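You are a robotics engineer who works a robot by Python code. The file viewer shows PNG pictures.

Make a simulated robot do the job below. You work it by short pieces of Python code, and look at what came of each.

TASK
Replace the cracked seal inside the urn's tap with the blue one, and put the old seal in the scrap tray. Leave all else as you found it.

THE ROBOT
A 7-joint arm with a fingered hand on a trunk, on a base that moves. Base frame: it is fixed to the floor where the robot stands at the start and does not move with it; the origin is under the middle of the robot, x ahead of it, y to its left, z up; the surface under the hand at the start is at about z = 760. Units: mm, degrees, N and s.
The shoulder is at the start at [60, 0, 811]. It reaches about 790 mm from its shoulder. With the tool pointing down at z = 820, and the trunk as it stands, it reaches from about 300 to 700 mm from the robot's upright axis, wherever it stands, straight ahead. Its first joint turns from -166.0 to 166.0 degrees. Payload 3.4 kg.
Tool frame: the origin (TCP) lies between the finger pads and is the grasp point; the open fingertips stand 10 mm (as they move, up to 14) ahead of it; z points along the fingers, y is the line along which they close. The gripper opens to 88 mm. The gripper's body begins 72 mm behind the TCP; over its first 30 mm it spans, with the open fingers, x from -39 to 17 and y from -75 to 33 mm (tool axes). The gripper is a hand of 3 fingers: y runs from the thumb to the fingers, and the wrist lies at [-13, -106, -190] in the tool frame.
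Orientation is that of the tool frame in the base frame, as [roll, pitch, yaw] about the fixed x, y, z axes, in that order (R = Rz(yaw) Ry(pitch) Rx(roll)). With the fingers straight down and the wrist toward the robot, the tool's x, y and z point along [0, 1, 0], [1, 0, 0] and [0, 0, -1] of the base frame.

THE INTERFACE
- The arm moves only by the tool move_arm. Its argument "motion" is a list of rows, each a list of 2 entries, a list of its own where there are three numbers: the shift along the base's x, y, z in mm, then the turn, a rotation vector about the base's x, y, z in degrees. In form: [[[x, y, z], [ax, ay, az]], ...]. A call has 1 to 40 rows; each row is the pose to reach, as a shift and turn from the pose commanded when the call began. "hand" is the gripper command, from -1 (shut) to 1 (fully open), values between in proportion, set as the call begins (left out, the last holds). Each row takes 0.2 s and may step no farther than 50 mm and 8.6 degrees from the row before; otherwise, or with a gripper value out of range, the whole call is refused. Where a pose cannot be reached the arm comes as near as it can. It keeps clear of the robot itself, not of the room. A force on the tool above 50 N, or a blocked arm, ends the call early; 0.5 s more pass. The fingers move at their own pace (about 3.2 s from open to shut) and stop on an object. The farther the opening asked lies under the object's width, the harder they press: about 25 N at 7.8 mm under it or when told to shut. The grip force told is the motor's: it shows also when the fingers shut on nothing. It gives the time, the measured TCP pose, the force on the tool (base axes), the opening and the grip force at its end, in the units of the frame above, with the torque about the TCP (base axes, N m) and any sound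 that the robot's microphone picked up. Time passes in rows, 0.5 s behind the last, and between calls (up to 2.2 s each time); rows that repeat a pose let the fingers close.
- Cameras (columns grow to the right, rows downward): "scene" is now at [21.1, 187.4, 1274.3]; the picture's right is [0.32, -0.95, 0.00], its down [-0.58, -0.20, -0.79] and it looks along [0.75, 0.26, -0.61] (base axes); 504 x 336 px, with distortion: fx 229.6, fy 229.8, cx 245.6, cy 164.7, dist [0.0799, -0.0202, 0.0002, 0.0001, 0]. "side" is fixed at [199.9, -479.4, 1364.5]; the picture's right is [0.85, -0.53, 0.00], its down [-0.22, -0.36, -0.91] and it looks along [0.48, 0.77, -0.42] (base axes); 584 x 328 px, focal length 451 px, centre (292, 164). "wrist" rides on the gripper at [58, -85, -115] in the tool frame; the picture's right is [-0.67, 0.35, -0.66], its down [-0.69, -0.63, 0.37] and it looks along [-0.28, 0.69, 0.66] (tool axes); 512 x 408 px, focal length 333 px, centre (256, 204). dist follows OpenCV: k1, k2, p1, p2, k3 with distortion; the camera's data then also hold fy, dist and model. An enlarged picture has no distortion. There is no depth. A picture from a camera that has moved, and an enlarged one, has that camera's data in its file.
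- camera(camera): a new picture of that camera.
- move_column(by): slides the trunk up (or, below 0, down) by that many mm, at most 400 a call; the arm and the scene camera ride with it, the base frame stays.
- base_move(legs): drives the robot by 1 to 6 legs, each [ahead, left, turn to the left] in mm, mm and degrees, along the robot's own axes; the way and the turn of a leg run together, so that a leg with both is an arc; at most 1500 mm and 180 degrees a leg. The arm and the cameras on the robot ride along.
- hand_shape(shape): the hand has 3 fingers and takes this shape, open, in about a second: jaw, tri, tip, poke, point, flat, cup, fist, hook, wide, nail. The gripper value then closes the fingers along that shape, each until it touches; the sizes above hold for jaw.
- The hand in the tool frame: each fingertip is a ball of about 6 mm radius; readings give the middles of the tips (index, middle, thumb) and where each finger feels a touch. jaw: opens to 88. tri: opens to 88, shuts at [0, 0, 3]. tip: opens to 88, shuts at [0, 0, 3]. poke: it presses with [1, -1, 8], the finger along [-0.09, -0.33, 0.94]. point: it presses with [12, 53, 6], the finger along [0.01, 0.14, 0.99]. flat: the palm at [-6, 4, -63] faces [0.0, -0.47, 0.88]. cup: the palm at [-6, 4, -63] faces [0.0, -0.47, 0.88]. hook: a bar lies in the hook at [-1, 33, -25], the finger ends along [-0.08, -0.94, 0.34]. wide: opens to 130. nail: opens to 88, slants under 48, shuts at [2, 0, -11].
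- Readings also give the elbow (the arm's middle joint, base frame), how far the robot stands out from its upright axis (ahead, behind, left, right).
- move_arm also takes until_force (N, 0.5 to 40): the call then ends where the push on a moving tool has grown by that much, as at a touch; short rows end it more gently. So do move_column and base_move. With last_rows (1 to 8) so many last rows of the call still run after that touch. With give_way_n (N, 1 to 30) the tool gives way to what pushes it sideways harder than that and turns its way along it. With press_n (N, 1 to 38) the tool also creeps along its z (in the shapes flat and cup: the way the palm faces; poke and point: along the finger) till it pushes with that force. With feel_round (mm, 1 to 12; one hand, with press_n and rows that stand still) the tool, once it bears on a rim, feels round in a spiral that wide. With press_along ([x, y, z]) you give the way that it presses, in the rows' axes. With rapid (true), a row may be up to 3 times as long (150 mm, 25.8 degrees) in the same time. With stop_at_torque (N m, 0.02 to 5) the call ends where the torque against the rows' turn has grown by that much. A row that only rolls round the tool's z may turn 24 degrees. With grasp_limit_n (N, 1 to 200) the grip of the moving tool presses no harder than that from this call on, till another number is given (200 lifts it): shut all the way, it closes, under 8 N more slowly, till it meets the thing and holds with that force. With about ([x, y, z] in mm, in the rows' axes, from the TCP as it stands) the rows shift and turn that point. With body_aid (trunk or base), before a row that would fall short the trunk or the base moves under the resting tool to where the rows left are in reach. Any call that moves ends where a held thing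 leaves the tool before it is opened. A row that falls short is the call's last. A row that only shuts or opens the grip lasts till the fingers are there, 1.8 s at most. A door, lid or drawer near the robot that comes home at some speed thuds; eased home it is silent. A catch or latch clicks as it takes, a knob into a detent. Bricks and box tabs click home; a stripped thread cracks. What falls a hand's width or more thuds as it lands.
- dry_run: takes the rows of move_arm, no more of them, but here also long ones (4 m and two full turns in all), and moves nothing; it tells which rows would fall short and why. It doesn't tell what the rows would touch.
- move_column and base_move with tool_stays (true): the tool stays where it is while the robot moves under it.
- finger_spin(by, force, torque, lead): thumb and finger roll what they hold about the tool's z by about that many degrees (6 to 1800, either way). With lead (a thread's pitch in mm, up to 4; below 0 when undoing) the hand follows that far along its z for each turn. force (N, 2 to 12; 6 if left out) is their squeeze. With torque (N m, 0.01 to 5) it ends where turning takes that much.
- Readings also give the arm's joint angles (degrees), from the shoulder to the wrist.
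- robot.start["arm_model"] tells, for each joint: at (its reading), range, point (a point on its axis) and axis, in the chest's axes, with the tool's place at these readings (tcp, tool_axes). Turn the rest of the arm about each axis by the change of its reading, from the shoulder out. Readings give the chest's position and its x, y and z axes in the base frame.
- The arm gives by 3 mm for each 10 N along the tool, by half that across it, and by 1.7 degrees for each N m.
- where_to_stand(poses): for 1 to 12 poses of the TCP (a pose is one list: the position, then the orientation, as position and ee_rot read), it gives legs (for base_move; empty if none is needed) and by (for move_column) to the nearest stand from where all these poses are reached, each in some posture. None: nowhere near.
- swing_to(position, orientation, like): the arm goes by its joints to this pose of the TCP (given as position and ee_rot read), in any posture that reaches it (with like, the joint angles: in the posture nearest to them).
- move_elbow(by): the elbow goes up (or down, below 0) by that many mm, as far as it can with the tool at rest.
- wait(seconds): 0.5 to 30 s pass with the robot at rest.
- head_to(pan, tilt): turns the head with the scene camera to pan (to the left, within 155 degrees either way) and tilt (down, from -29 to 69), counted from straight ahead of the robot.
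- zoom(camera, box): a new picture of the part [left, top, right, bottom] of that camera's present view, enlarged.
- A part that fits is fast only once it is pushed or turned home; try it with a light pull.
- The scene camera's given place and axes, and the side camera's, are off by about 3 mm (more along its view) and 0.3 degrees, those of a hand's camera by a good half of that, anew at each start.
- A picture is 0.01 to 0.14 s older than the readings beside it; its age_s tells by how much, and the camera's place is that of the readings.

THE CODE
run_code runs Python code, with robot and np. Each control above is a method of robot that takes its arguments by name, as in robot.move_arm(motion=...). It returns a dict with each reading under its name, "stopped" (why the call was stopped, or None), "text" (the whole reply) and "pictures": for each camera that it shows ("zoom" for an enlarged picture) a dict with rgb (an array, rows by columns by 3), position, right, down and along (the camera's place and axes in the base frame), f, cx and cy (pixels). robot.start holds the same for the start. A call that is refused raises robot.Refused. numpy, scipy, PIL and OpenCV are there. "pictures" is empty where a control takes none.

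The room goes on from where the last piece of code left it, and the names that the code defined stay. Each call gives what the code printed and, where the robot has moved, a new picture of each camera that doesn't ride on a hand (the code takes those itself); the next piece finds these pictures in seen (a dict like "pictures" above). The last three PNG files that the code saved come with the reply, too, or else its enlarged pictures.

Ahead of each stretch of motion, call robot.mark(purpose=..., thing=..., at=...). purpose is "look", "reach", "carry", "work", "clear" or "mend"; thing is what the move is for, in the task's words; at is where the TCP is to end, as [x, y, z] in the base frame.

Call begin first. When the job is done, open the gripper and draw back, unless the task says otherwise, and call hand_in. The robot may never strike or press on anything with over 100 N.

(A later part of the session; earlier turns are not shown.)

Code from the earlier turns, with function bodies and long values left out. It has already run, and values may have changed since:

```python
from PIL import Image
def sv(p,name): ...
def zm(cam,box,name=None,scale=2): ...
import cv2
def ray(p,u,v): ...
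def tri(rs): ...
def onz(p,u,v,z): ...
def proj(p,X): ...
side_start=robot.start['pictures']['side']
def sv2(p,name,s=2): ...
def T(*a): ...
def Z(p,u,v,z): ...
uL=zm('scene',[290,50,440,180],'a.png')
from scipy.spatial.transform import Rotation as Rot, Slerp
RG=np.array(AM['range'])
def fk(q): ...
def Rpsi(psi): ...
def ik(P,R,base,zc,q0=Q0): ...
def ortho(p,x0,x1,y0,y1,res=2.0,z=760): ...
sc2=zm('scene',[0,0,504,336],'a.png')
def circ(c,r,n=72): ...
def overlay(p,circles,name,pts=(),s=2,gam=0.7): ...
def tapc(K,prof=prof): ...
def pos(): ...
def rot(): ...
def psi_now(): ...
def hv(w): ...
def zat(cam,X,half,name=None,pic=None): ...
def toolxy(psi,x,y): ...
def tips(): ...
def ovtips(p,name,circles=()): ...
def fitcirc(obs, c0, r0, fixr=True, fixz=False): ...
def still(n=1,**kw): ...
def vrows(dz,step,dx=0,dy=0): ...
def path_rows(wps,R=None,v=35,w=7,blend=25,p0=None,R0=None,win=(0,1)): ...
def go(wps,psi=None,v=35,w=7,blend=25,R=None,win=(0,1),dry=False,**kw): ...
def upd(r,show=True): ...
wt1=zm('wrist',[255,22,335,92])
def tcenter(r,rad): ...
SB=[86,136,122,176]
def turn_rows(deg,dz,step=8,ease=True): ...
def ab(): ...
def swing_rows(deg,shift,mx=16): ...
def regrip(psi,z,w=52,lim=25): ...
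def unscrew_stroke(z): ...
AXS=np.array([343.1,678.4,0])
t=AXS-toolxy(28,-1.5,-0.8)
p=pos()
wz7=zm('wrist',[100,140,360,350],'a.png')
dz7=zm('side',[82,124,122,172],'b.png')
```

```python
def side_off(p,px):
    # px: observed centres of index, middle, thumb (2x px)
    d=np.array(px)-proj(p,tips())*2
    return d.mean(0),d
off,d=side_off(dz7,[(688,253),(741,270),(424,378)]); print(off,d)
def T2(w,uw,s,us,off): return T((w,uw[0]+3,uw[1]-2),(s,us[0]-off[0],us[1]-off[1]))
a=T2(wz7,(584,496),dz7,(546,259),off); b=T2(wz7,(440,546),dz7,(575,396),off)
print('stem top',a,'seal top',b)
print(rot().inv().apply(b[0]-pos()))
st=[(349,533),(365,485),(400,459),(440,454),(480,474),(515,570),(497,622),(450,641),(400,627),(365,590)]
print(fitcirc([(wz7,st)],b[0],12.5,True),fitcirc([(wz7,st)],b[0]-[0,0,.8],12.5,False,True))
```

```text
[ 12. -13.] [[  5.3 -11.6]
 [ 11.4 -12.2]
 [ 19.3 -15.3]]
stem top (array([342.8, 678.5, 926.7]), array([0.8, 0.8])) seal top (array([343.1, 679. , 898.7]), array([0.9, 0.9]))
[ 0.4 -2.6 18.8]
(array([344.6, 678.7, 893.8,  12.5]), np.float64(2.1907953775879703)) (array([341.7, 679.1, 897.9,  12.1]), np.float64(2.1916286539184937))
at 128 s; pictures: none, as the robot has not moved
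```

```python
go([343.0,680.2,897.0],psi=28,v=10,hand=hv(38))
r=still(1,hand=-1,grasp_limit_n=14)
ws0=zm('wrist',[120,170,340,345],'a.png')
ds0=zm('side',SB,'b.png'); seal_pose=(pos(),rot())
```

```text
t:128.9 | position:[341.9, 679.3, 900.7] | ee_rot:[179.8, 0.1, 117.7] | ft_force:[0.0, 0.6, 0.1] | ft_torque:[0.02, 0.0, 0.04] | width:37.4 | grasp_force:0.1 | fingertips:[[5.3, 25.0, 2.8], [-9.0, 23.2, 3.3], [-0.5, -24.8, 2.5]] | joint angles:[11.9, 2.6, 35.6, 109.1, -8.3, 32.0, 10.5] {"joints allow a turn about the tool's z of": [120.0, -130.0]}
t:130.5 | position:[342.0, 679.3, 900.8] | ee_rot:[179.8, 0.1, 117.7] | ft_force:[1.0, 0.3, -0.4] | ft_torque:[0.01, 0.03, -0.04] | width:19.9 | grasp_force:10.1 | fingertips:[[5.8, 14.6, 3.8], [-9.5, 15.0, 3.3], [0.2, -16.5, 2.5]] | joint angles:[11.9, 2.6, 35.6, 109.0, -8.3, 32.0, 10.5] {'mean force': [0.27, 0.25, 0.03], 'touch': [[4.4, 11.3, 3.0], [-8.4, 11.2, 2.8], [-1.7, -11.9, 2.0]], "joints allow a turn about the tool's z of": [120.0, -130.0]}
at 131 s; pictures: scene, side, a.png, b.png
```

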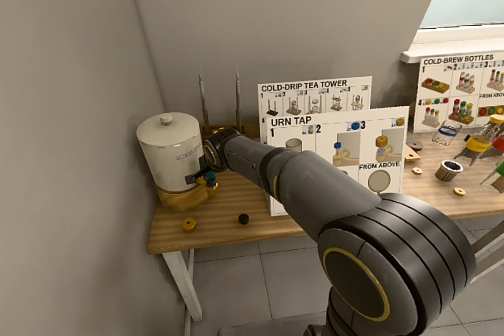

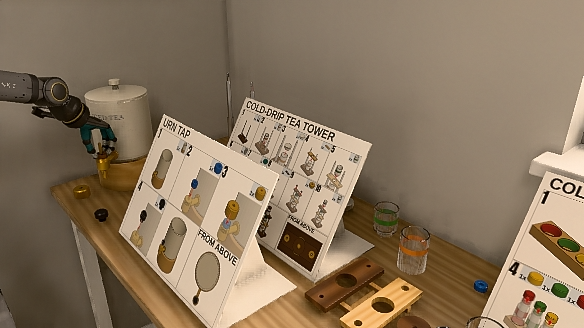

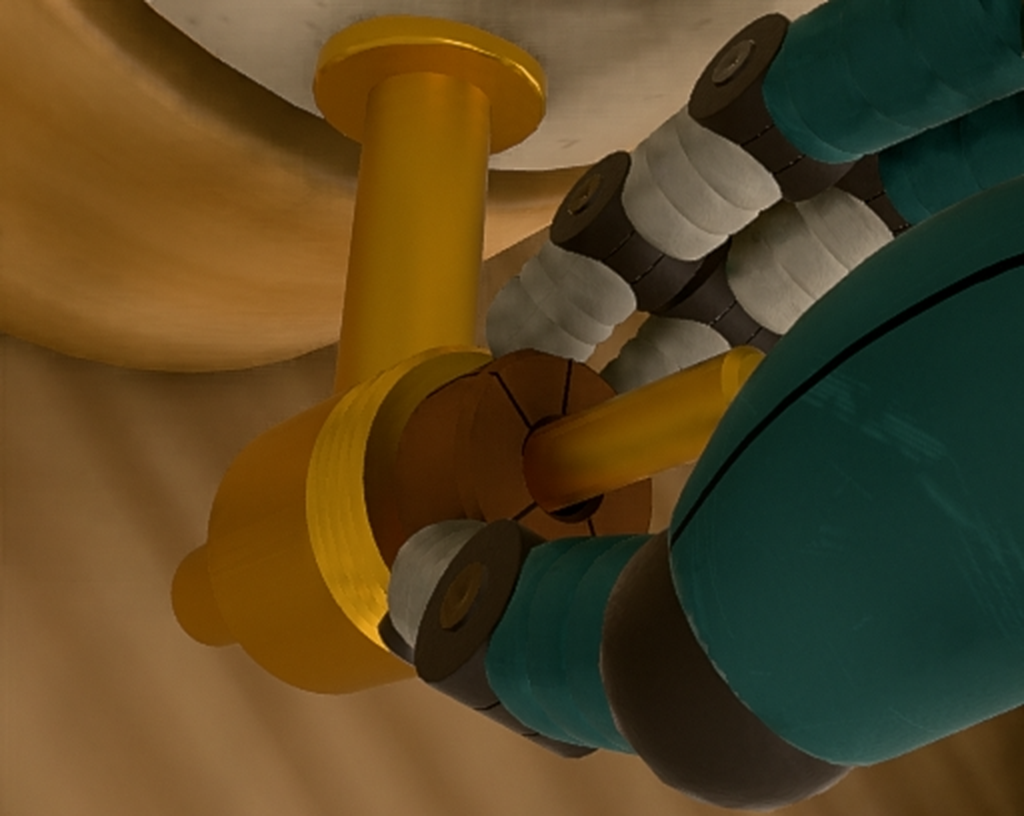

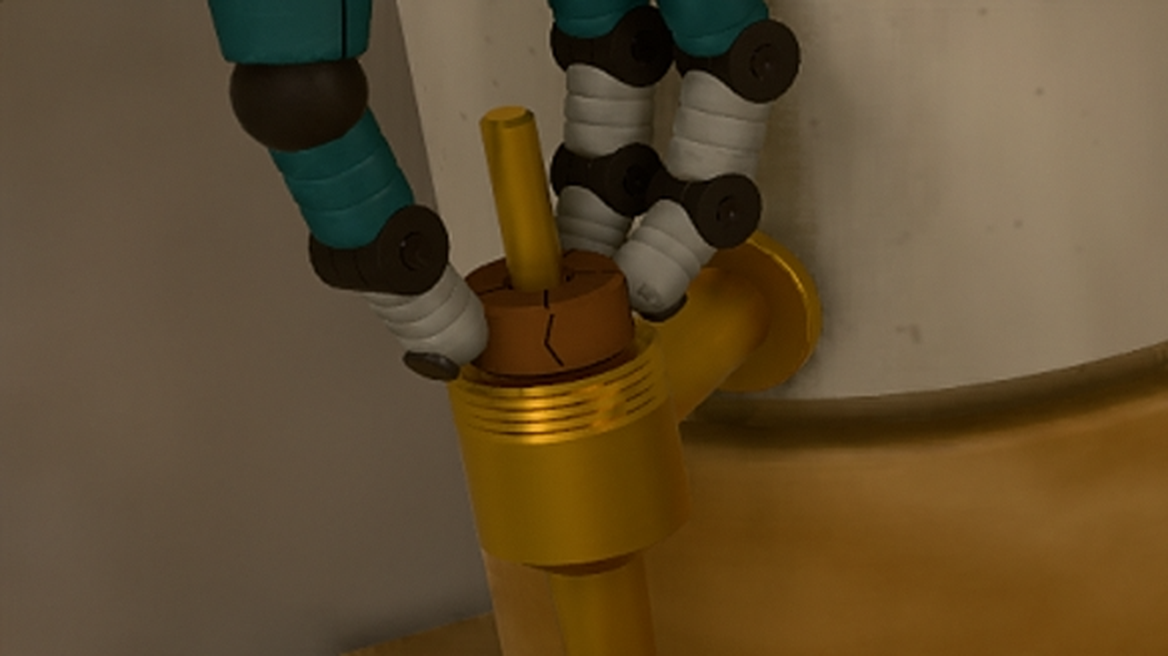

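```python
robot.mark(purpose='work',thing="cracked seal",at=[342,679.5,950])
r=upd(robot.move_arm(motion=[[[0,0,z],[0,0,0]] for z in (1.5,3,5,8,12,16,20)],until_force=15))
ws1=zm('wrist',[120,170,340,345],'a.png')
ds1=zm('side',[82,124,122,172],'b.png')
```

```text
t:132.5 | position:[340.5, 680.3, 920.0] | ee_rot:[179.8, 0.1, 117.8] | ft_force:[0.5, 2.6, -3.0] | ft_torque:[0.02, -0.03, 0.01] | width:18.1 | grasp_force:13.6 | fingertips:[[6.1, 15.4, 3.2], [-10.3, 15.1, 3.1], [1.7, -15.7, 2.0]] | joint angles:[12.1, 1.2, 35.5, 106.7, -6.0, 35.4, 8.6] {'touch': [[2.6, 12.1, 3.1], [-9.0, 11.1, 2.9], [-0.1, -10.9, 2.1]], "joints allow a turn about the tool's z of": [110.0, -120.0]}
at 133 s; pictures: scene, side, a.png, b.png
```

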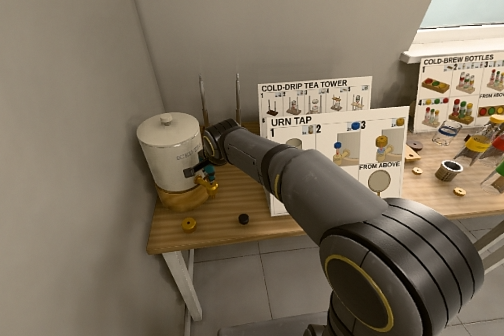

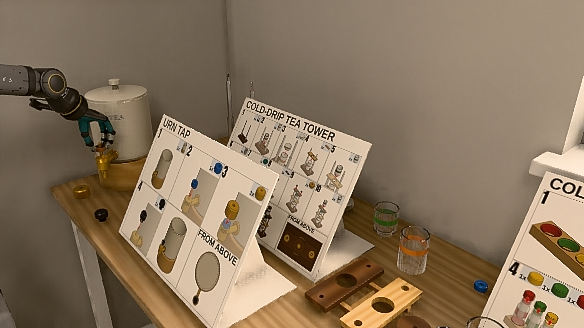

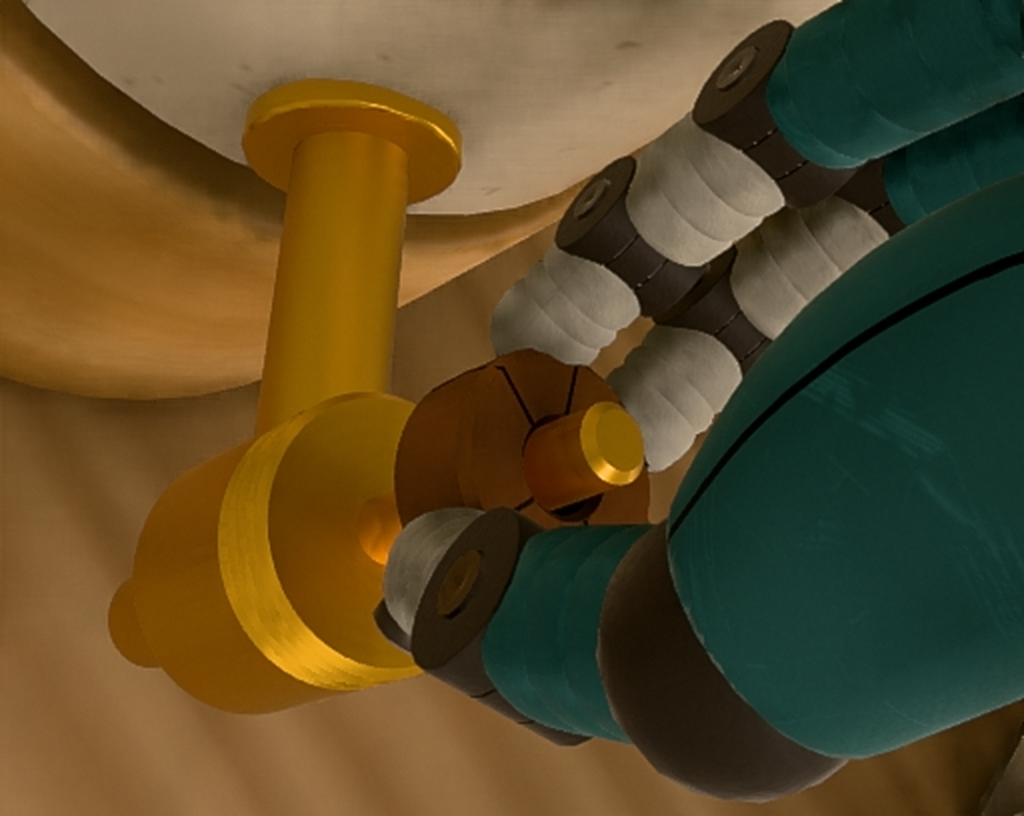

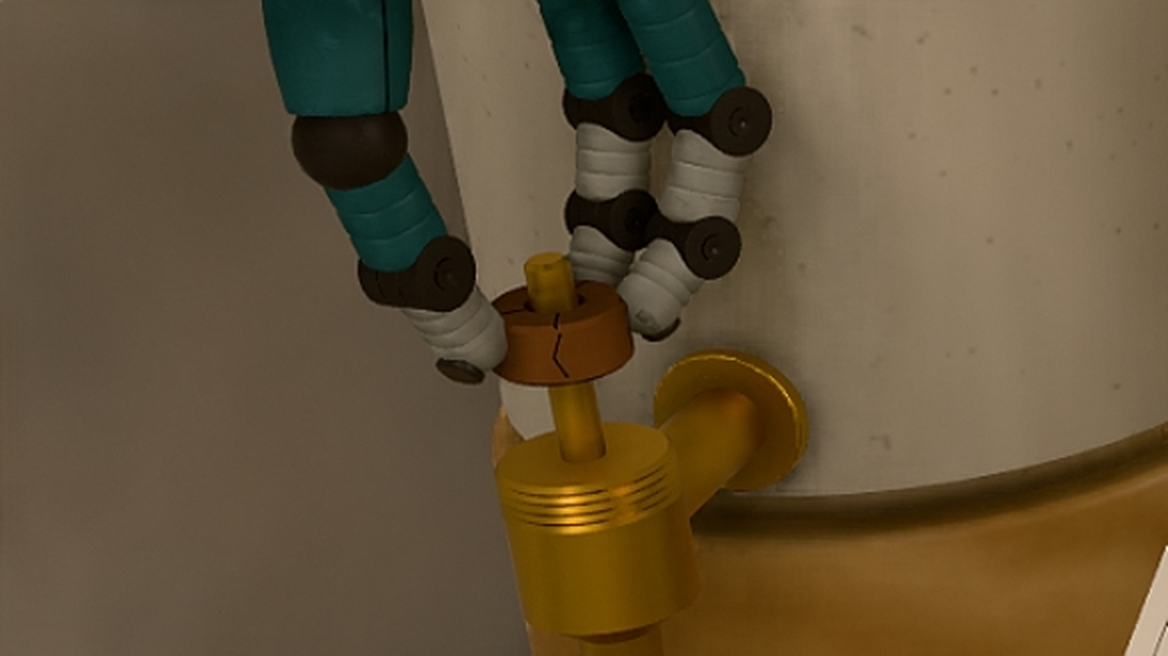

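```python
robot.mark(purpose='carry',thing="cracked seal",at=[335,640,1080])
p=pos()
r=upd(robot.move_arm(motion=[[[0.3,0.5,z],[0,0,0]] for z in (5,11,18,27,42,65)]+[[[-2,-8,95],[0,0,0]],[[-4,-22,125],[0,0,0]],[[-5,-34,148],[0,0,0]],[[-5.5,-40,160],[0,0,0]]]))
zm('wrist',[120,170,340,345],'b.png')
dbare=zm('side',SB,'c.png')
robot.mark(purpose='look',thing="room between robot and table, for the scrap tray",at=list(pos()))
r=upd(robot.head_to(pan=-70,tilt=69),False)
scD=zm('scene',[0,0,504,336],'a.png')
print({k:v for k,v in scD.items() if k!='rgb'}); print(r['text'])
```

```text
t:134.9 | position:[334.6, 637.8, 1078.9] | ee_rot:[179.7, 0.0, 117.7] | ft_force:[-0.1, -0.7, -0.3] | ft_torque:[0.0, 0.05, 0.03] | width:17.4 | grasp_force:9.8 | fingertips:[[6.6, 14.2, 2.5], [-9.3, 14.2, 3.4], [0.3, -16.3, 1.7]] | joint angles:[14.5, -3.1, 30.0, 81.0, 3.4, 64.6, -2.7] {'touch': [[2.8, 11.2, 3.0], [-8.0, 10.9, 3.2], [-0.8, -11.4, 2.2]], "joints allow a turn about the tool's z of": [80.0, -80.0]}
{'position': array([-155.3,  520.8, 1334.8]), 'right': array([-0.9, -0.5, -0. ]), 'down': array([-0.5,  0.8, -0.4]), 'along': array([ 0.2, -0.3, -0.9]), 'f': 234.8, 'cx': 246.2, 'cy': 162.7, 'age_s': 0.017}
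t: 136.6
position: [334.1, 637.8, 1079.3]
ee_rot: [179.8, 0.1, 117.7]
ft_force: [0.5, 0.6, -0.5]
ft_torque: [-0.02, 0.02, 0.01]
width: 19.0
grasp_force: 10.1
shape: jaw
fingertips: [[6.6, 14.2, 2.5], [-8.6, 14.3, 2.4], [1.1, -15.6, 1.5]]
touch: [[3.5, 10.8, 3.4], [-7.3, 10.4, 2.9], [0.0, -11.5, 2.5]]
joint angles: [14.5, -3.2, 30.0, 80.9, 3.4, 64.8, -2.7]
elbow: [-22.5, 447.7, 1171.2]
trunk travel left (down, up): [-384.0, 206.0]
robot x, y, heading: [-98.8, 420.8, 9.4]
stands out: [510.0, 245.0, 257.0, 256.0]
chest position: [-96.4, 423.5, 910.9]
chest axes: [[0.9862, 0.1653, 0.0005], [-0.1653, 0.9862, -0.0007], [-0.0006, 0.0006, 1.0]]
head pan, tilt: [-69.9, 68.8]
at 137 s; pictures: scene, side, b.png, c.png, a.png
```

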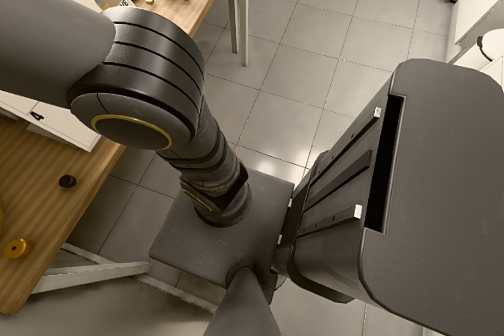

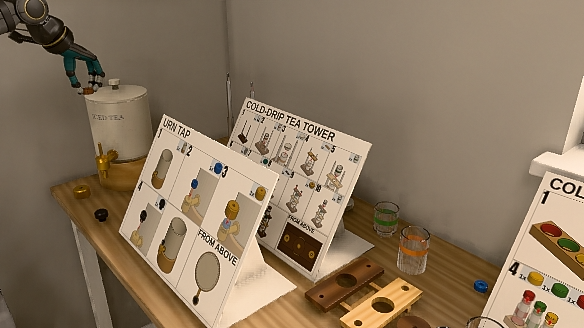

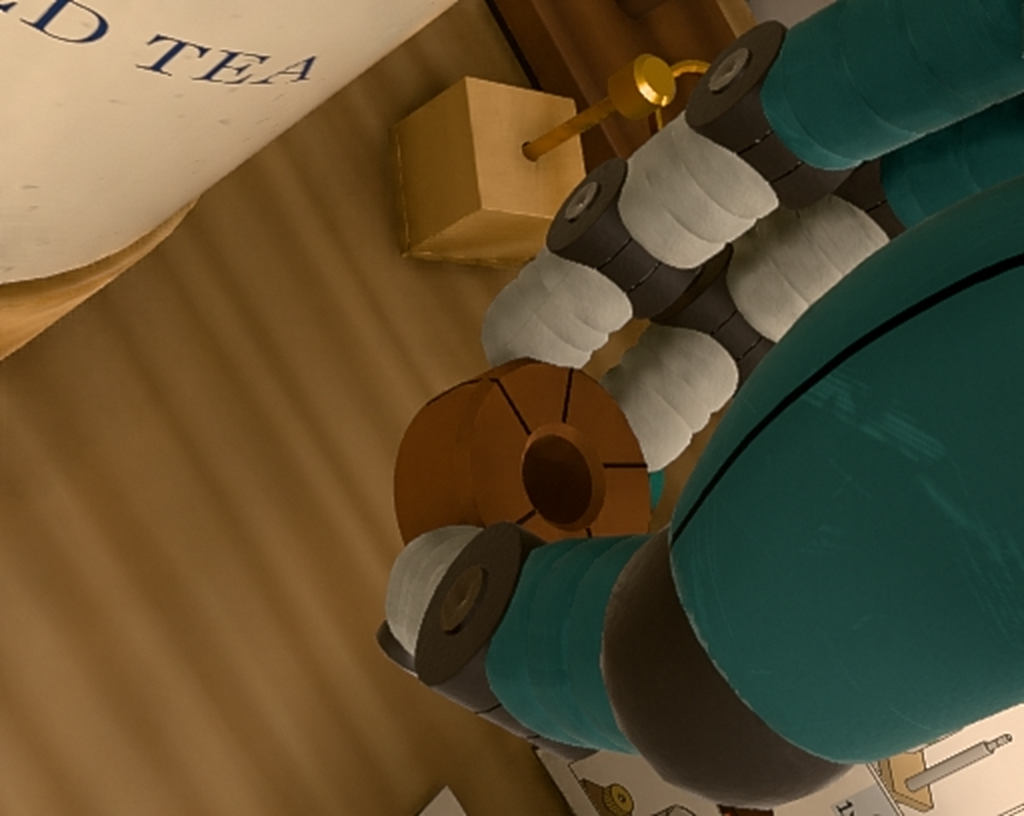

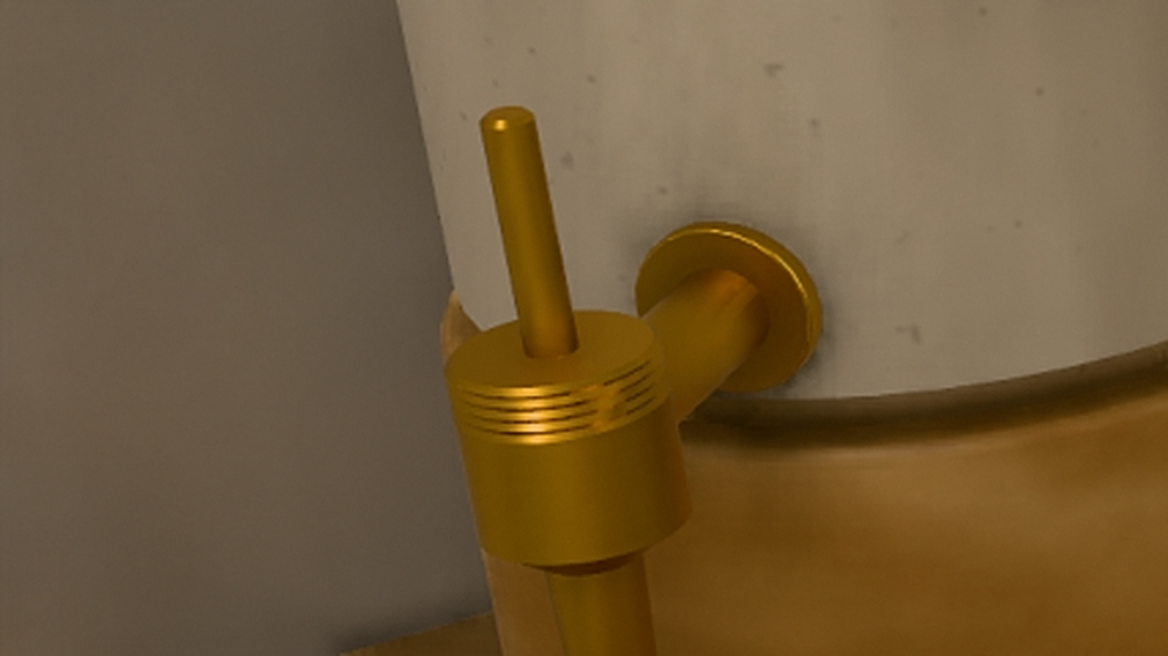

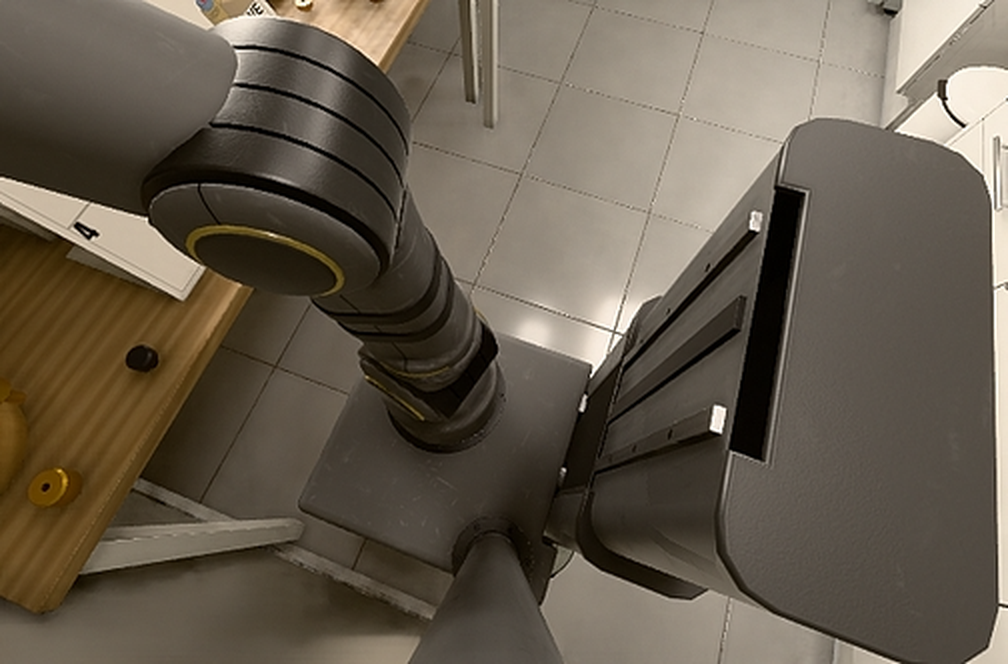

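```python
TH=np.radians(9.3); RR=Rot.from_euler('z',TH).as_matrix()
def uv(X): X=np.array(X,float); return RR.T@np.r_[X,0][:3]
def xy(U): return RR@np.array(U,float)
ch=np.array(r['chest position']);CA=np.array(r['chest axes'])
def inrob(X): return CA@(X-ch)
for z in range(600,760,15): print(z,inrob(Z(scD,448,400,z)))
for z in (670,):
    for n,(u,v) in dict(FL=(299,505),L2=(452,572),BR=(591,365),F2=(365,360),R2=(500,333),mast=(490,555),BL=(555,560)).items(): print(n,inrob(Z(scD,u,v,z)))
    print('from sc2',inrob(Z(sc2,440,652,z)),inrob(Z(sc2,585,629,z)))
print('table edge',uv(Z(scD,42,612,757)),uv(Z(scD,243,287,757)),uv(Z(scD,420,0,757)))
print('robot',uv(ch))
for n,X in dict(c1TL=[479.9,532.2,1026.8],c1TR=[548.5,113.1,1022.9],c2TL=[707.9,557.2,1024.2],c2TR=[766.1,133.9,1027.9],c3TL=[938.8,-121.9,1027.9],c3BL=[797.7,-143.5,762],blue=[891,-78,770],og=[825,43.7,848],gg=[865,168,760],bg=[732,-211,760],yb=[605,-222,760],gb=[473,-228,760],c1BL=[333,509,760],c2BL=[555.7,521.2,757],fin=[752.5,467.1,757],back=[925,337,757],rod2=[757.7,623.4,1045]).items(): print(n,uv(X))
for h in (20,25,30):
    print(h,[uv(Z(wt1,u,v,757+h)) for u,v in [(330,347),(595,514),(517,165),(608,230),(640,280),(692,465)]])
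print([uv(Z(wt1,u,v,757)) for u,v in [(232,440),(468,582),(420,258),(535,350),(660,334),(773,410)]])
zm('scene',[130,140,330,310],'a.png')
Image.fromarray(side_start['rgb'][:,:160]).resize((480,984),Image.LANCZOS).save('b.png')
```

```text
600 [  78.8  -19.6 -311. ]
615 [  76.3  -17.  -295.9]
630 [  73.9  -14.5 -280.9]
645 [  71.4  -11.9 -265.9]
660 [  68.9   -9.4 -250.9]
675 [  66.5   -6.8 -235.9]
690 [  64.    -4.3 -220.9]
705 [  61.6   -1.7 -205.9]
720 [  59.1    0.8 -190.9]
735 [  56.6    3.4 -175.9]
750 [  54.2    5.9 -160.9]
FL [ 199.5  190.2 -240.9]
L2 [ -19.9  193.8 -240.8]
BR [-110.6 -128.3 -240.9]
F2 [ 204.8  -20.9 -241. ]
R2 [  32.1 -129.5 -241. ]
mast [ -58.2  159.2 -240.8]
BL [-137.8  136.1 -240.7]
from sc2 [ 192.1  188.8 -240.9] [ 191.2    1.9 -241. ]
table edge [345.8 802.9 757. ] [347.7 393.7 757. ] [ 351.4 -218.3  757. ]
robot [-26.7 433.5 910.9]
c1TL [ 559.6  447.7 1026.8]
c1TR [ 559.6   23.  1022.9]
c2TL [ 788.6  435.5 1024.2]
c2TR [ 777.7    8.3 1027.9]
c3TL [ 906.8 -272.  1027.9]
c3BL [ 764.  -270.5  762. ]
blue [ 866.7 -221.   770. ]
og [821.2 -90.2 848. ]
gg [880.8  26.  760. ]
bg [ 688.3 -326.5  760. ]
yb [ 561.2 -316.9  760. ]
gb [ 429.9 -301.4  760. ]
c1BL [410.9 448.5 760. ]
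c2BL [632.6 424.5 757. ]
fin [818.1 339.4 757. ]
back [967.3 183.1 757. ]
rod2 [ 848.5  492.8 1045. ]
20 [array([868.8, 335.9, 777. ]), array([868.8, 274.7, 777. ]), array([947.8, 269.6, 777. ]), array([947.6, 246. , 777. ]), array([939.6, 240. , 777. ]), array([897.8, 240.1, 777. ])]
25 [array([860.1, 343.2, 782. ]), array([860. , 283.3, 782. ]), array([937.5, 278.3, 782. ]), array([937.3, 255.1, 782. ]), array([929.5, 249.2, 782. ]), array([888.5, 249.4, 782. ])]
30 [array([851.4, 350.6, 787. ]), array([851.3, 291.8, 787. ]), array([927.2, 287. , 787. ]), array([927. , 264.2, 787. ]), array([919.4, 258.5, 787. ]), array([879.2, 258.6, 787. ])]
[array([866.8, 337.7, 757. ]), array([866.2, 284.1, 757. ]), array([942.6, 274. , 757. ]), array([938.2, 245.6, 757. ]), array([967.7, 201.4, 757. ]), array([968.2, 167.3, 757. ])]
at 137 s; pictures: a.png, b.png
```

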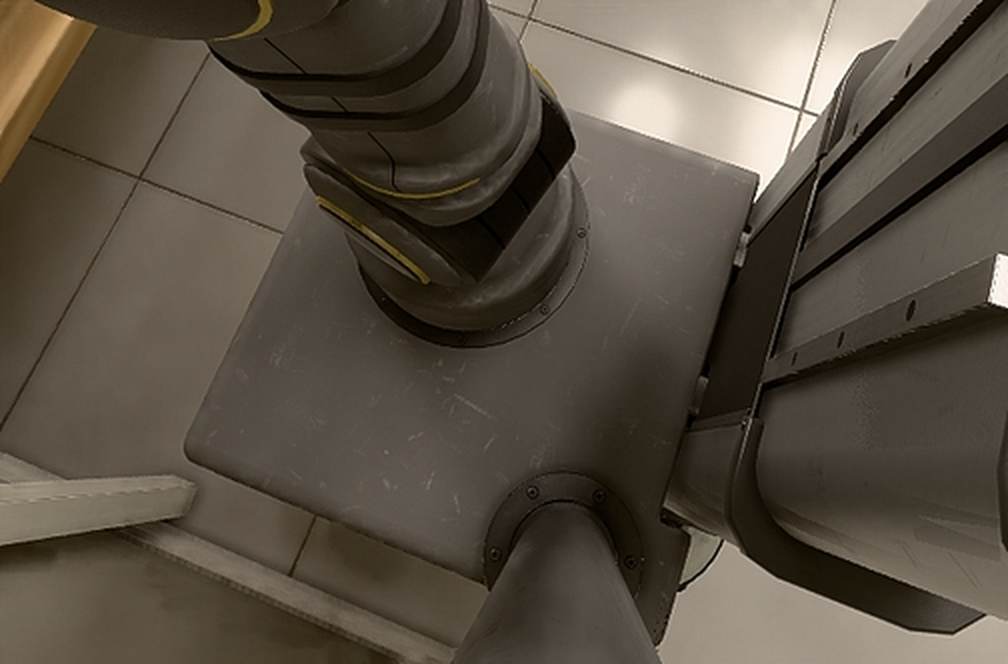

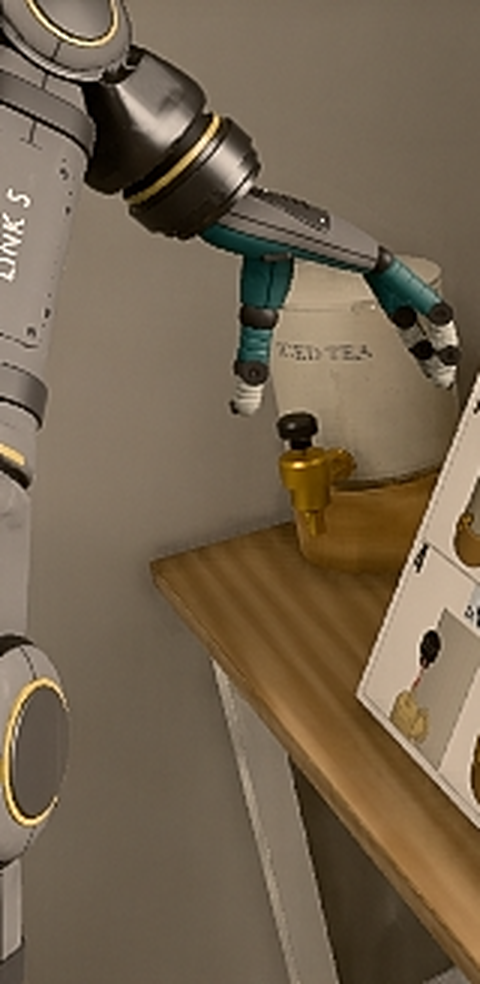

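```python
x,e=T((scD,299,505),(sc2,438,652)); print('shelf FL',inrob(x),e)
# room corner from vertical edge seen by two cameras
def hline(p,u,v):
    o,d=ray(p,u/2,v/2); d=d.copy(); d[2]=0; o=o.copy(); o[2]=0; return o,d/np.linalg.norm(d)
print('room corner',uv(tri([hline(uL,826,0),hline(uL,668,345),hline(side_start,452,20)])[0]))
robot.mark(purpose='carry',thing="cracked seal",at=list(xy([895,292,830])))
r=upd(robot.move_column(by=205))
U=uv(r['chest position']); print(U)
r=upd(robot.base_move(legs=[[135-U[0],292-U[1],0]]))
print(uv(r['chest position']),r['robot x, y, heading'],r['stands out'],r['trunk travel left (down, up)'])
r=upd(robot.head_to(pan=-14,tilt=45),False)
sc3=zm('scene',[0,0,504,336],'a.png')
sd3=zm('side',[0,120,300,328],'b.png')
w8=robot.camera(camera='wrist')['pictures']['wrist']; sv2(w8,'c.png')
```

```text
shelf FL [ 183.3  186.8 -199.1] [2.2 2.2]
room corner [991.  818.5   0. ]
t:139.7 | position:[334.8, 639.2, 1283.9] | ee_rot:[179.8, 0.1, 117.7] | ft_force:[0.1, -0.3, 0.9] | ft_torque:[0.0, -0.03, 0.01] | width:19.5 | grasp_force:10.0 | fingertips:[[5.3, 12.4, 2.5], [-8.6, 14.3, 2.4], [1.1, -16.9, 2.1]] | joint angles:[15.3, -3.1, 30.9, 80.9, 3.3, 64.7, -2.7] {'touch': [[3.1, 10.1, 3.3], [-7.9, 10.1, 2.9], [0.6, -12.6, 1.9]]}
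[ -28.9  433.1 1115. ]
t:141.7 | position:[521.7, 526.2, 1283.6] | ee_rot:[-179.7, 0.1, 118.5] | ft_force:[-0.4, 0.4, -0.2] | ft_torque:[0.0, 0.01, 0.02] | width:19.5 | grasp_force:9.7 | fingertips:[[5.3, 12.4, 2.5], [-8.6, 14.3, 2.4], [1.1, -16.9, 2.1]] | joint angles:[15.2, -2.8, 30.8, 80.4, 3.3, 65.3, -3.2] {'touch': [[2.2, 9.8, 4.0], [-8.2, 10.0, 3.1], [0.4, -13.6, 1.6]]}
[ 139.7  292.7 1114.6] [89.6, 310.5, 9.6] [511.0, 249.0, 256.0, 259.0] [-589.0, 1.0]
at 143 s; pictures: scene, side, a.png, b.png, c.png
```

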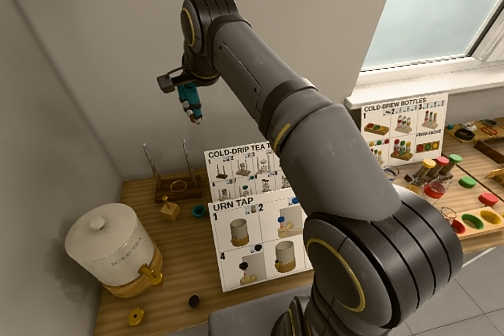

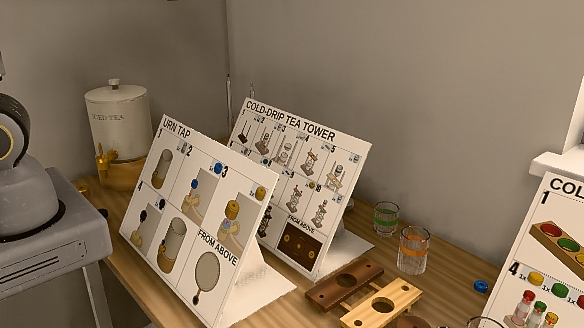

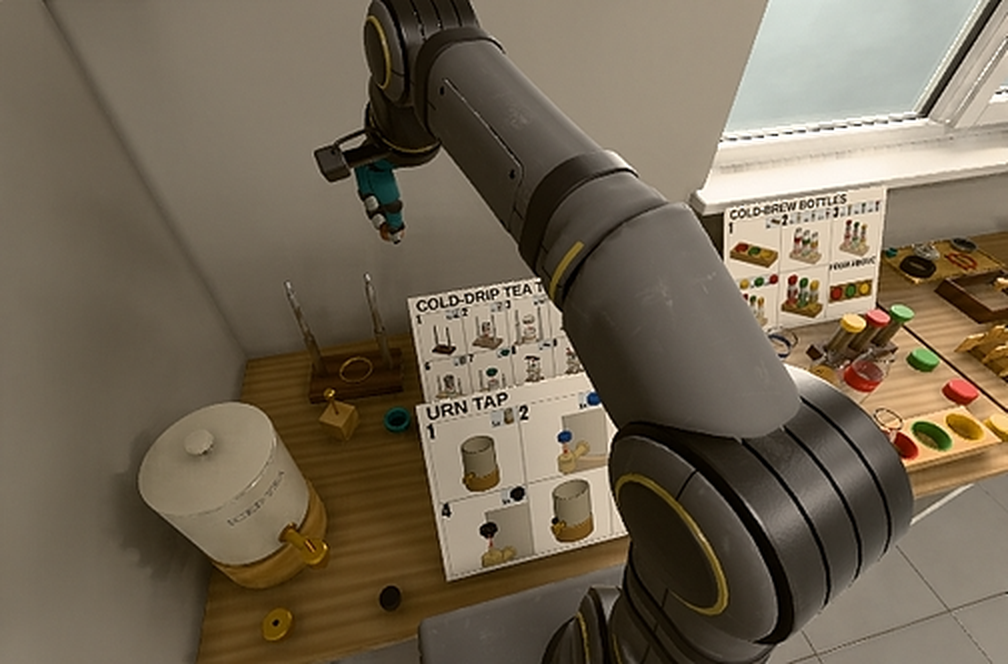

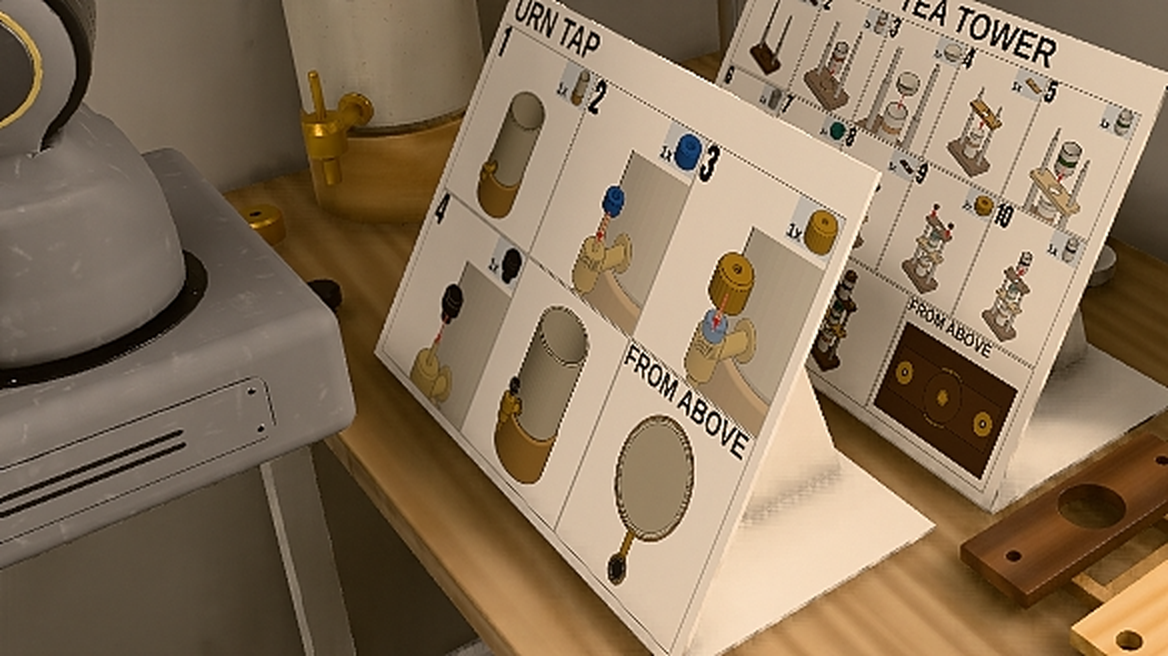

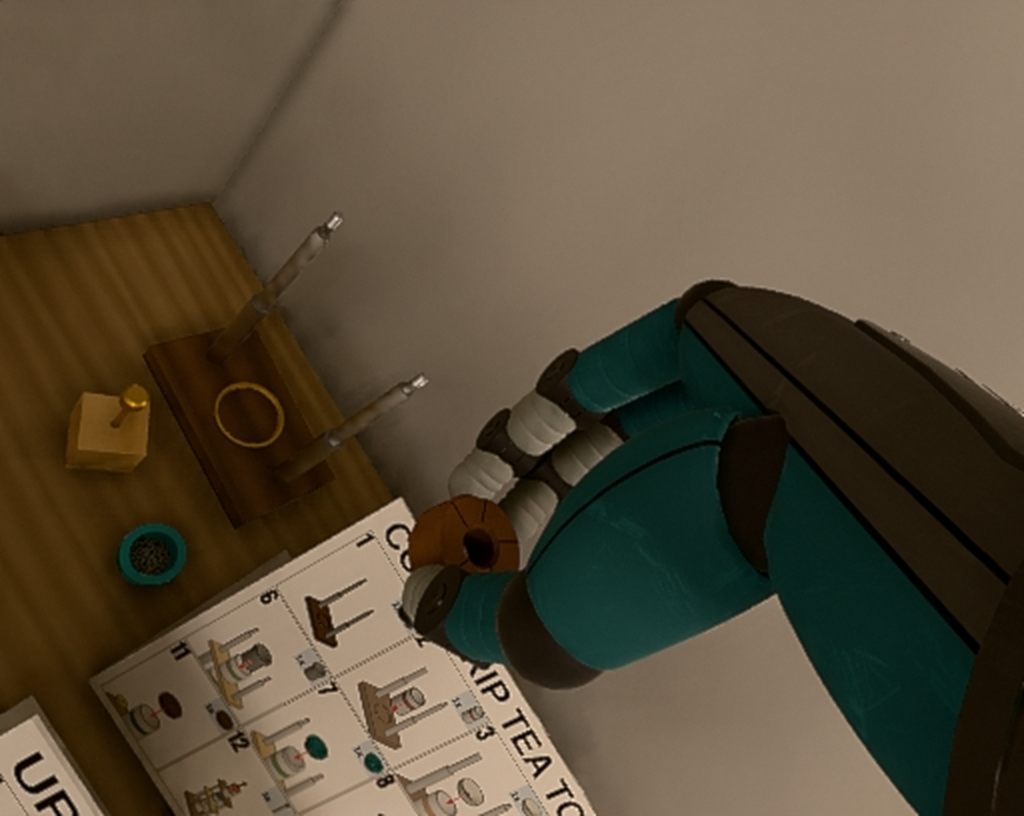

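```python
ch=np.array(r['chest position']);CA=np.array(r['chest axes'])
def onplane(p,u,v,n,d):
    o,dd=ray(p,u/2,v/2); return o+dd*(d-o@n)/(dd@n)
nv=RR[:,1]; nu=RR[:,0]
print('shelf top FR',uv(Z(sd3,340,325,915)))
vv=uv(Z(sd3,340,325,915))[1]
print('shelf bottom FR',uv(onplane(sd3,354,422,nv,vv)),uv(onplane(sd3,0,568,nv,vv)))
print('c1 BL',uv(Z(sd3,375,353,759)),uv(Z(sc3,446,582,759)),'TL',uv(T((sc3,416,405),(side_start,329,228),(w8,34,698))[0]))
x,e=T((sc3,407,297),(side_start,494,195),(w8,402,498));print('c2 TL',uv(x),e)
print('c2 BL',uv(Z(w8,91,682,759)),'table corner',uv(Z(w8,210,203,757)),uv(Z(w8,394,498,757)))
print('corner',uv(tri([hline(w8,345,0),hline(w8,214,200),hline(uL,826,0),hline(side_start,452,20)])[0]))
# arm silhouettes
def armpts(r):
    p,R,pts=fk(np.array(r['joint angles'])); c=np.array(r['chest position']);A=np.array(r['chest axes'])
    return c+pts@A, c+p@A
def ovarm(p,r,name,s=2):
    im=np.array(Image.fromarray(p['rgb']).resize((p['rgb'].shape[1]*s,p['rgb'].shape[0]*s),Image.LANCZOS))
    pts,t=armpts(r)
    L=[(pts[3],55),(pts[5],42),(pts[6],42)]+[(pts[3]+(pts[5]-pts[3])*f,40) for f in (.3,.5,.7,.85)]
    for q,rad in L:
        u=proj(p,q)*s; z=(q-p['position'])@p['along']
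        d=(q-p['position']);d/=np.linalg.norm(d);a=np.cross(d,[0,0,1.]);a/=np.linalg.norm(a);b=np.cross(d,a)
        for th in np.linspace(0,6.28,50):
            u=proj(p,q+rad*(a*np.cos(th)+b*np.sin(th)))*s; cv2.circle(im,(int(u[0]),int(u[1])),1,(0,255,0),-1)
    Image.fromarray(im).save(name)
ovarm(side_start,robot.start,'a.png'); ovarm(sc3,r,'b.png')
```

```text
shelf top FR [330.8 249.5 915. ]
shelf bottom FR [327.6 249.5 847.6] [139.7 249.5 845.4]
c1 BL [409.1 454.7 759. ] [406.7 445.2 759. ] TL [ 557.3  446.1 1025.5]
c2 TL [ 782.8  429.  1025.7] [4.7 1.2 4.3]
c2 BL [629.1 426.6 759. ] table corner [963.6 807.  757. ] [966.3 410.3 757. ]
corner [992.6 822.4   0. ]
at 143 s; pictures: a.png, b.png
```

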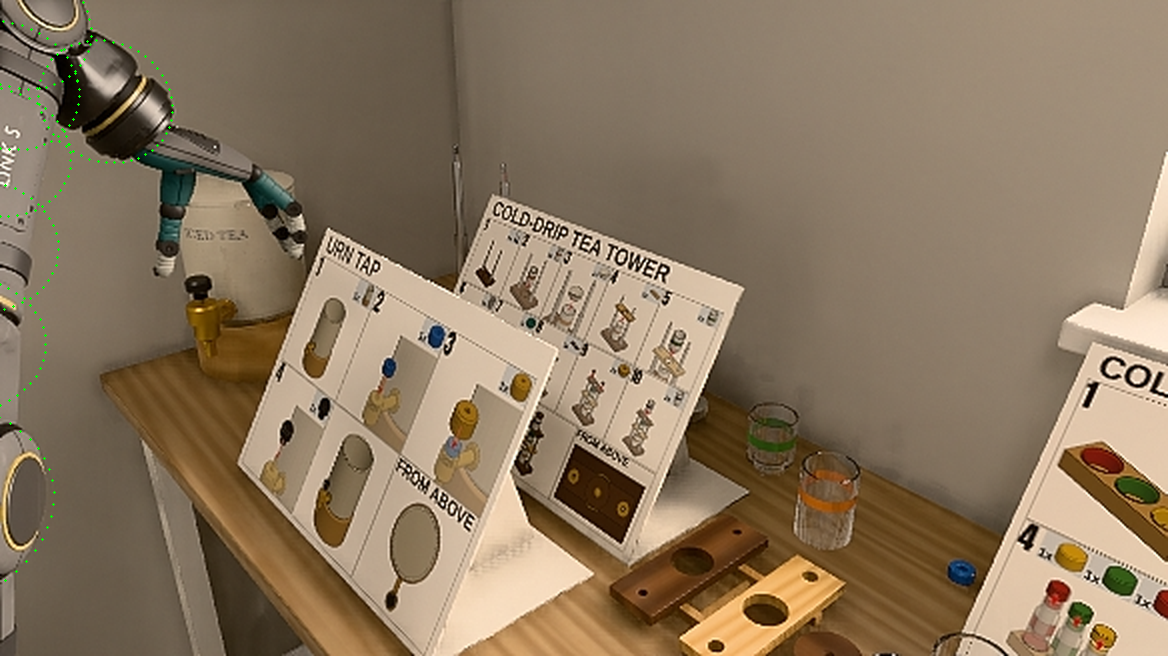

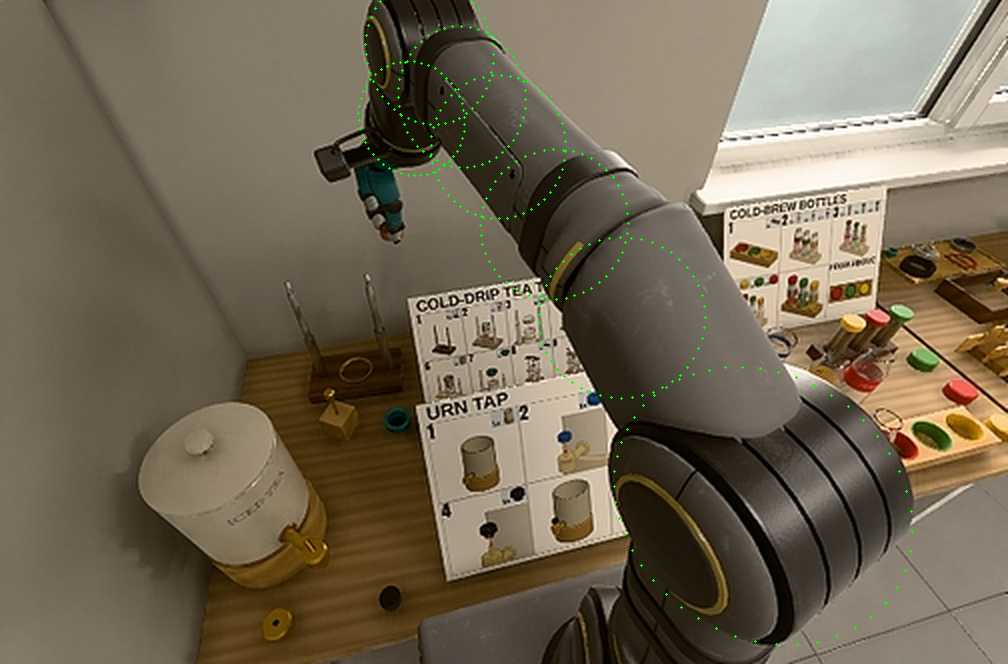

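```python
sdf=robot.camera(camera='side')['pictures']['side']
def R2B(q): return ch+np.array(q,float)@CA
pts=[R2B(q) for q in [(183,185,-200),(183,-117,-200),(183,-117,-280),(60,0,0),(60,-50,0),(60,0,-200)]]
overlay(sdf,[(R2B((60,0,-200)),70)],'a.png',pts=pts)
print(uv(onplane(sd3,340,325,nv,176)),uv(onplane(sd3,354,422,nv,176)),uv(onplane(sd3,174,148,nv,477)),uv(onplane(sd3,0,568,nv,176)))
print(inrob(T((sd3,174,148),(sc3,420,620))[0]),T((sd3,174,148),(sc3,420,620))[1])
```

```text
[310.3 176.  958.8] [307.4 176.  897.9] [312.4 477.  954.2] [137.7 176.  896. ]
[ 175.   183.7 -160.3] [1. 1.]
at 143 s; pictures: a.png
```

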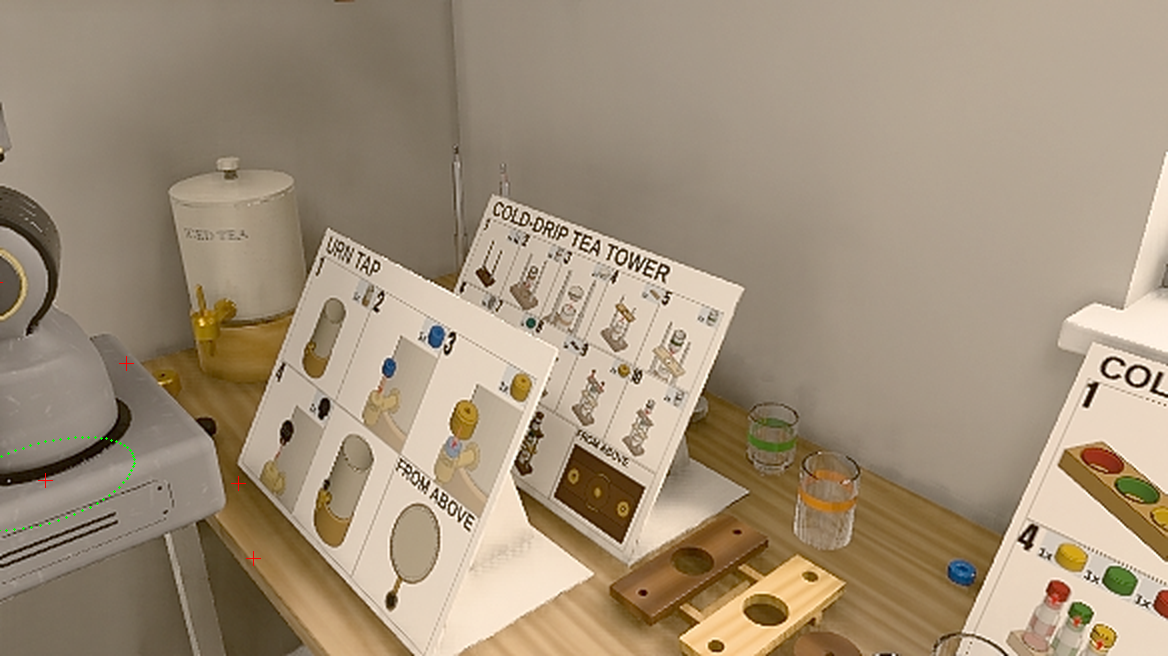

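```python
from scipy.optimize import minimize
def spheres(q,c,A):
    p,R,pts=fk(np.array(q,float)); P=c+pts@A; t=c+p@A; Rw=A.T@R
    L=[(P[3],58,'elbow'),(P[5],45,'wrist')]
    L+=[(P[4]+(P[5]-P[4])*f,37,'fore') for f in np.linspace(-.2,1,16)]
    L+=[(P[1]+(P[3]-P[1])*f,52,'upper') for f in np.linspace(0,1,6)]
    L+=[(P[5]+(P[6]-P[5])*f,41,'l6') for f in (.4,.7,1,1.2)]
    for q_,rad,n in [((58,-85,-115),27,'cam'),((70,-100,-135),18,'cable'),((30,-75,-118),14,'camarm'),((-10,-30,-92),28,'palm'),((-10,0,-80),28,'palm'),((-5,22,-68),20,'kn'),((-2,30,-35),16,'pip'),((0,-42,-70),18,'th'),((0,-36,-35),12,'th'),((0,0,4),14,'seal'),((-2,18,0),14,'tip'),((0,-20,0),10,'tip')]:
        L.append((t+Rw@np.array(q_),rad,n))
    return L,t,Rw
def dquad(X,o,a,b):
    d=X-o; s=np.clip(d@a/(a@a),0,1); t=np.clip(d@b/(b@b),0,1); return np.linalg.norm(d-s*a-t*b)
def dcyl(X,c,r,top):
    h=max(0,np.hypot(X[0]-c[0],X[1]-c[1])-r); return np.hypot(h,max(0,X[2]-top))
def dfin(X,u0,v):
    a=np.array([u0+190,757.]);b=np.array([u0+135,990.]);p=X[[0,2]];e=b-a;t=np.clip((p-a)@e/(e@e),0,1);d=p-a-t*e
    return np.hypot(np.linalg.norm(d) if (d[0]>0 or p[1]>990) else max(0,u0-p[0]),X[1]-v)
def obst(X):
    U=uv(X); up=np.array([152,0,268.]); al=np.array([0,427.,0])
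    return dict(c1=dquad(U,np.array([408,22,759.]),up,al),c2=dquad(U,np.array([631,7,759.]),up,al),c3=dquad(U,np.array([760,-697,759.]),up,al),
      wall=988-U[0],rod=dcyl(U,(848,493),9,1048),fin=dfin(U,629,339),table=U[2]-757 if U[0]>340 else 999,og=dcyl(U,(821,-90),34,850),gg=dcyl(U,(881,26),34,845),bg=dcyl(U,(688,-326),34,850),yb=dcyl(U,(561,-317),34,930),gb=dcyl(U,(430,-301),34,930),urn=dcyl(U,(563,728),95,1052))
def clear(q,c,A,k=4):
    L,t,Rw=spheres(q,c,A); res={}
    for X,rad,n in L:
        for o,d in obst(X).items(): res[n+'-'+o]=min(res.get(n+'-'+o,1e9),round(d-rad,1))
    return sorted([(float(v),k_) for k_,v in res.items()])[:k]
A0=RR.T
for q7 in (0,-90,90):
  for vb in (295,):
    c=xy([278,vb,1115])
    def cons(q):
        L,t,Rw=spheres(q,c,A0); s=uv(t+Rw@[-2,0,6])
        out=[min(obst(X)[k] for k in ('c1','c2','wall','fin','rod'))-rad-14 for X,rad,n in L]
        return np.r_[out,s[0]-895,915-s[0],s[1]-290,300-s[1]]
    bnds=[tuple(x) for x in RG]; bnds[6]=(q7-15,q7+15);bnds[2]=(-10,10); bnds[3]=(18,147)
    s=minimize(lambda q:spheres(q,c,A0)[1][2],[0,70,0,40,0,50,q7],bounds=bnds,constraints=dict(type='ineq',fun=cons),method='SLSQP',options=dict(eps=1e-3,maxiter=100))
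    L,t,Rw=spheres(s.x,c,A0)
    print(q7,s.x,uv(t),'wrist',uv(L[1][0]),'elbow',uv(L[0][0]),Rot.from_matrix(RR.T@Rw).as_euler('xyz',degrees=True),clear(s.x,c,A0))
```

```text
0 [ -0.   76.    0.   42.5  -1.6  50.8 -15. ] [897.  294.4 809.2] wrist [ 888.7  294.5 1026.8] elbow [ 599.4  294.3 1145.1] [-152.9    4.   105.5] [(14.0, 'fore-c2'), (21.9, 'kn-wall'), (26.6, 'palm-wall'), (30.2, 'tip-table')]
-90 [  -0.    76.    -0.    42.5    9.6   59.  -105. ] [892.1 294.3 809.1] wrist [ 888.7  294.3 1026.8] elbow [ 599.4  294.3 1145.1] [-150.6    4.2 -170.1] [(14.0, 'fore-c2'), (29.5, 'tip-table'), (34.6, 'seal-table'), (37.7, 'cable-c2')]
90 [  0.8  76.    4.   42.6 -15.6  59.9  75. ] [898.  298.3 809.4] wrist [ 888.6  302.1 1026.9] elbow [ 599.4  293.1 1145. ] [-152.7    1.4   22.7] [(14.0, 'cable-wall'), (14.0, 'fore-c2'), (15.0, 'cam-wall'), (30.2, 'tip-table')]
at 143 s; pictures: none, as the robot has not moved
```

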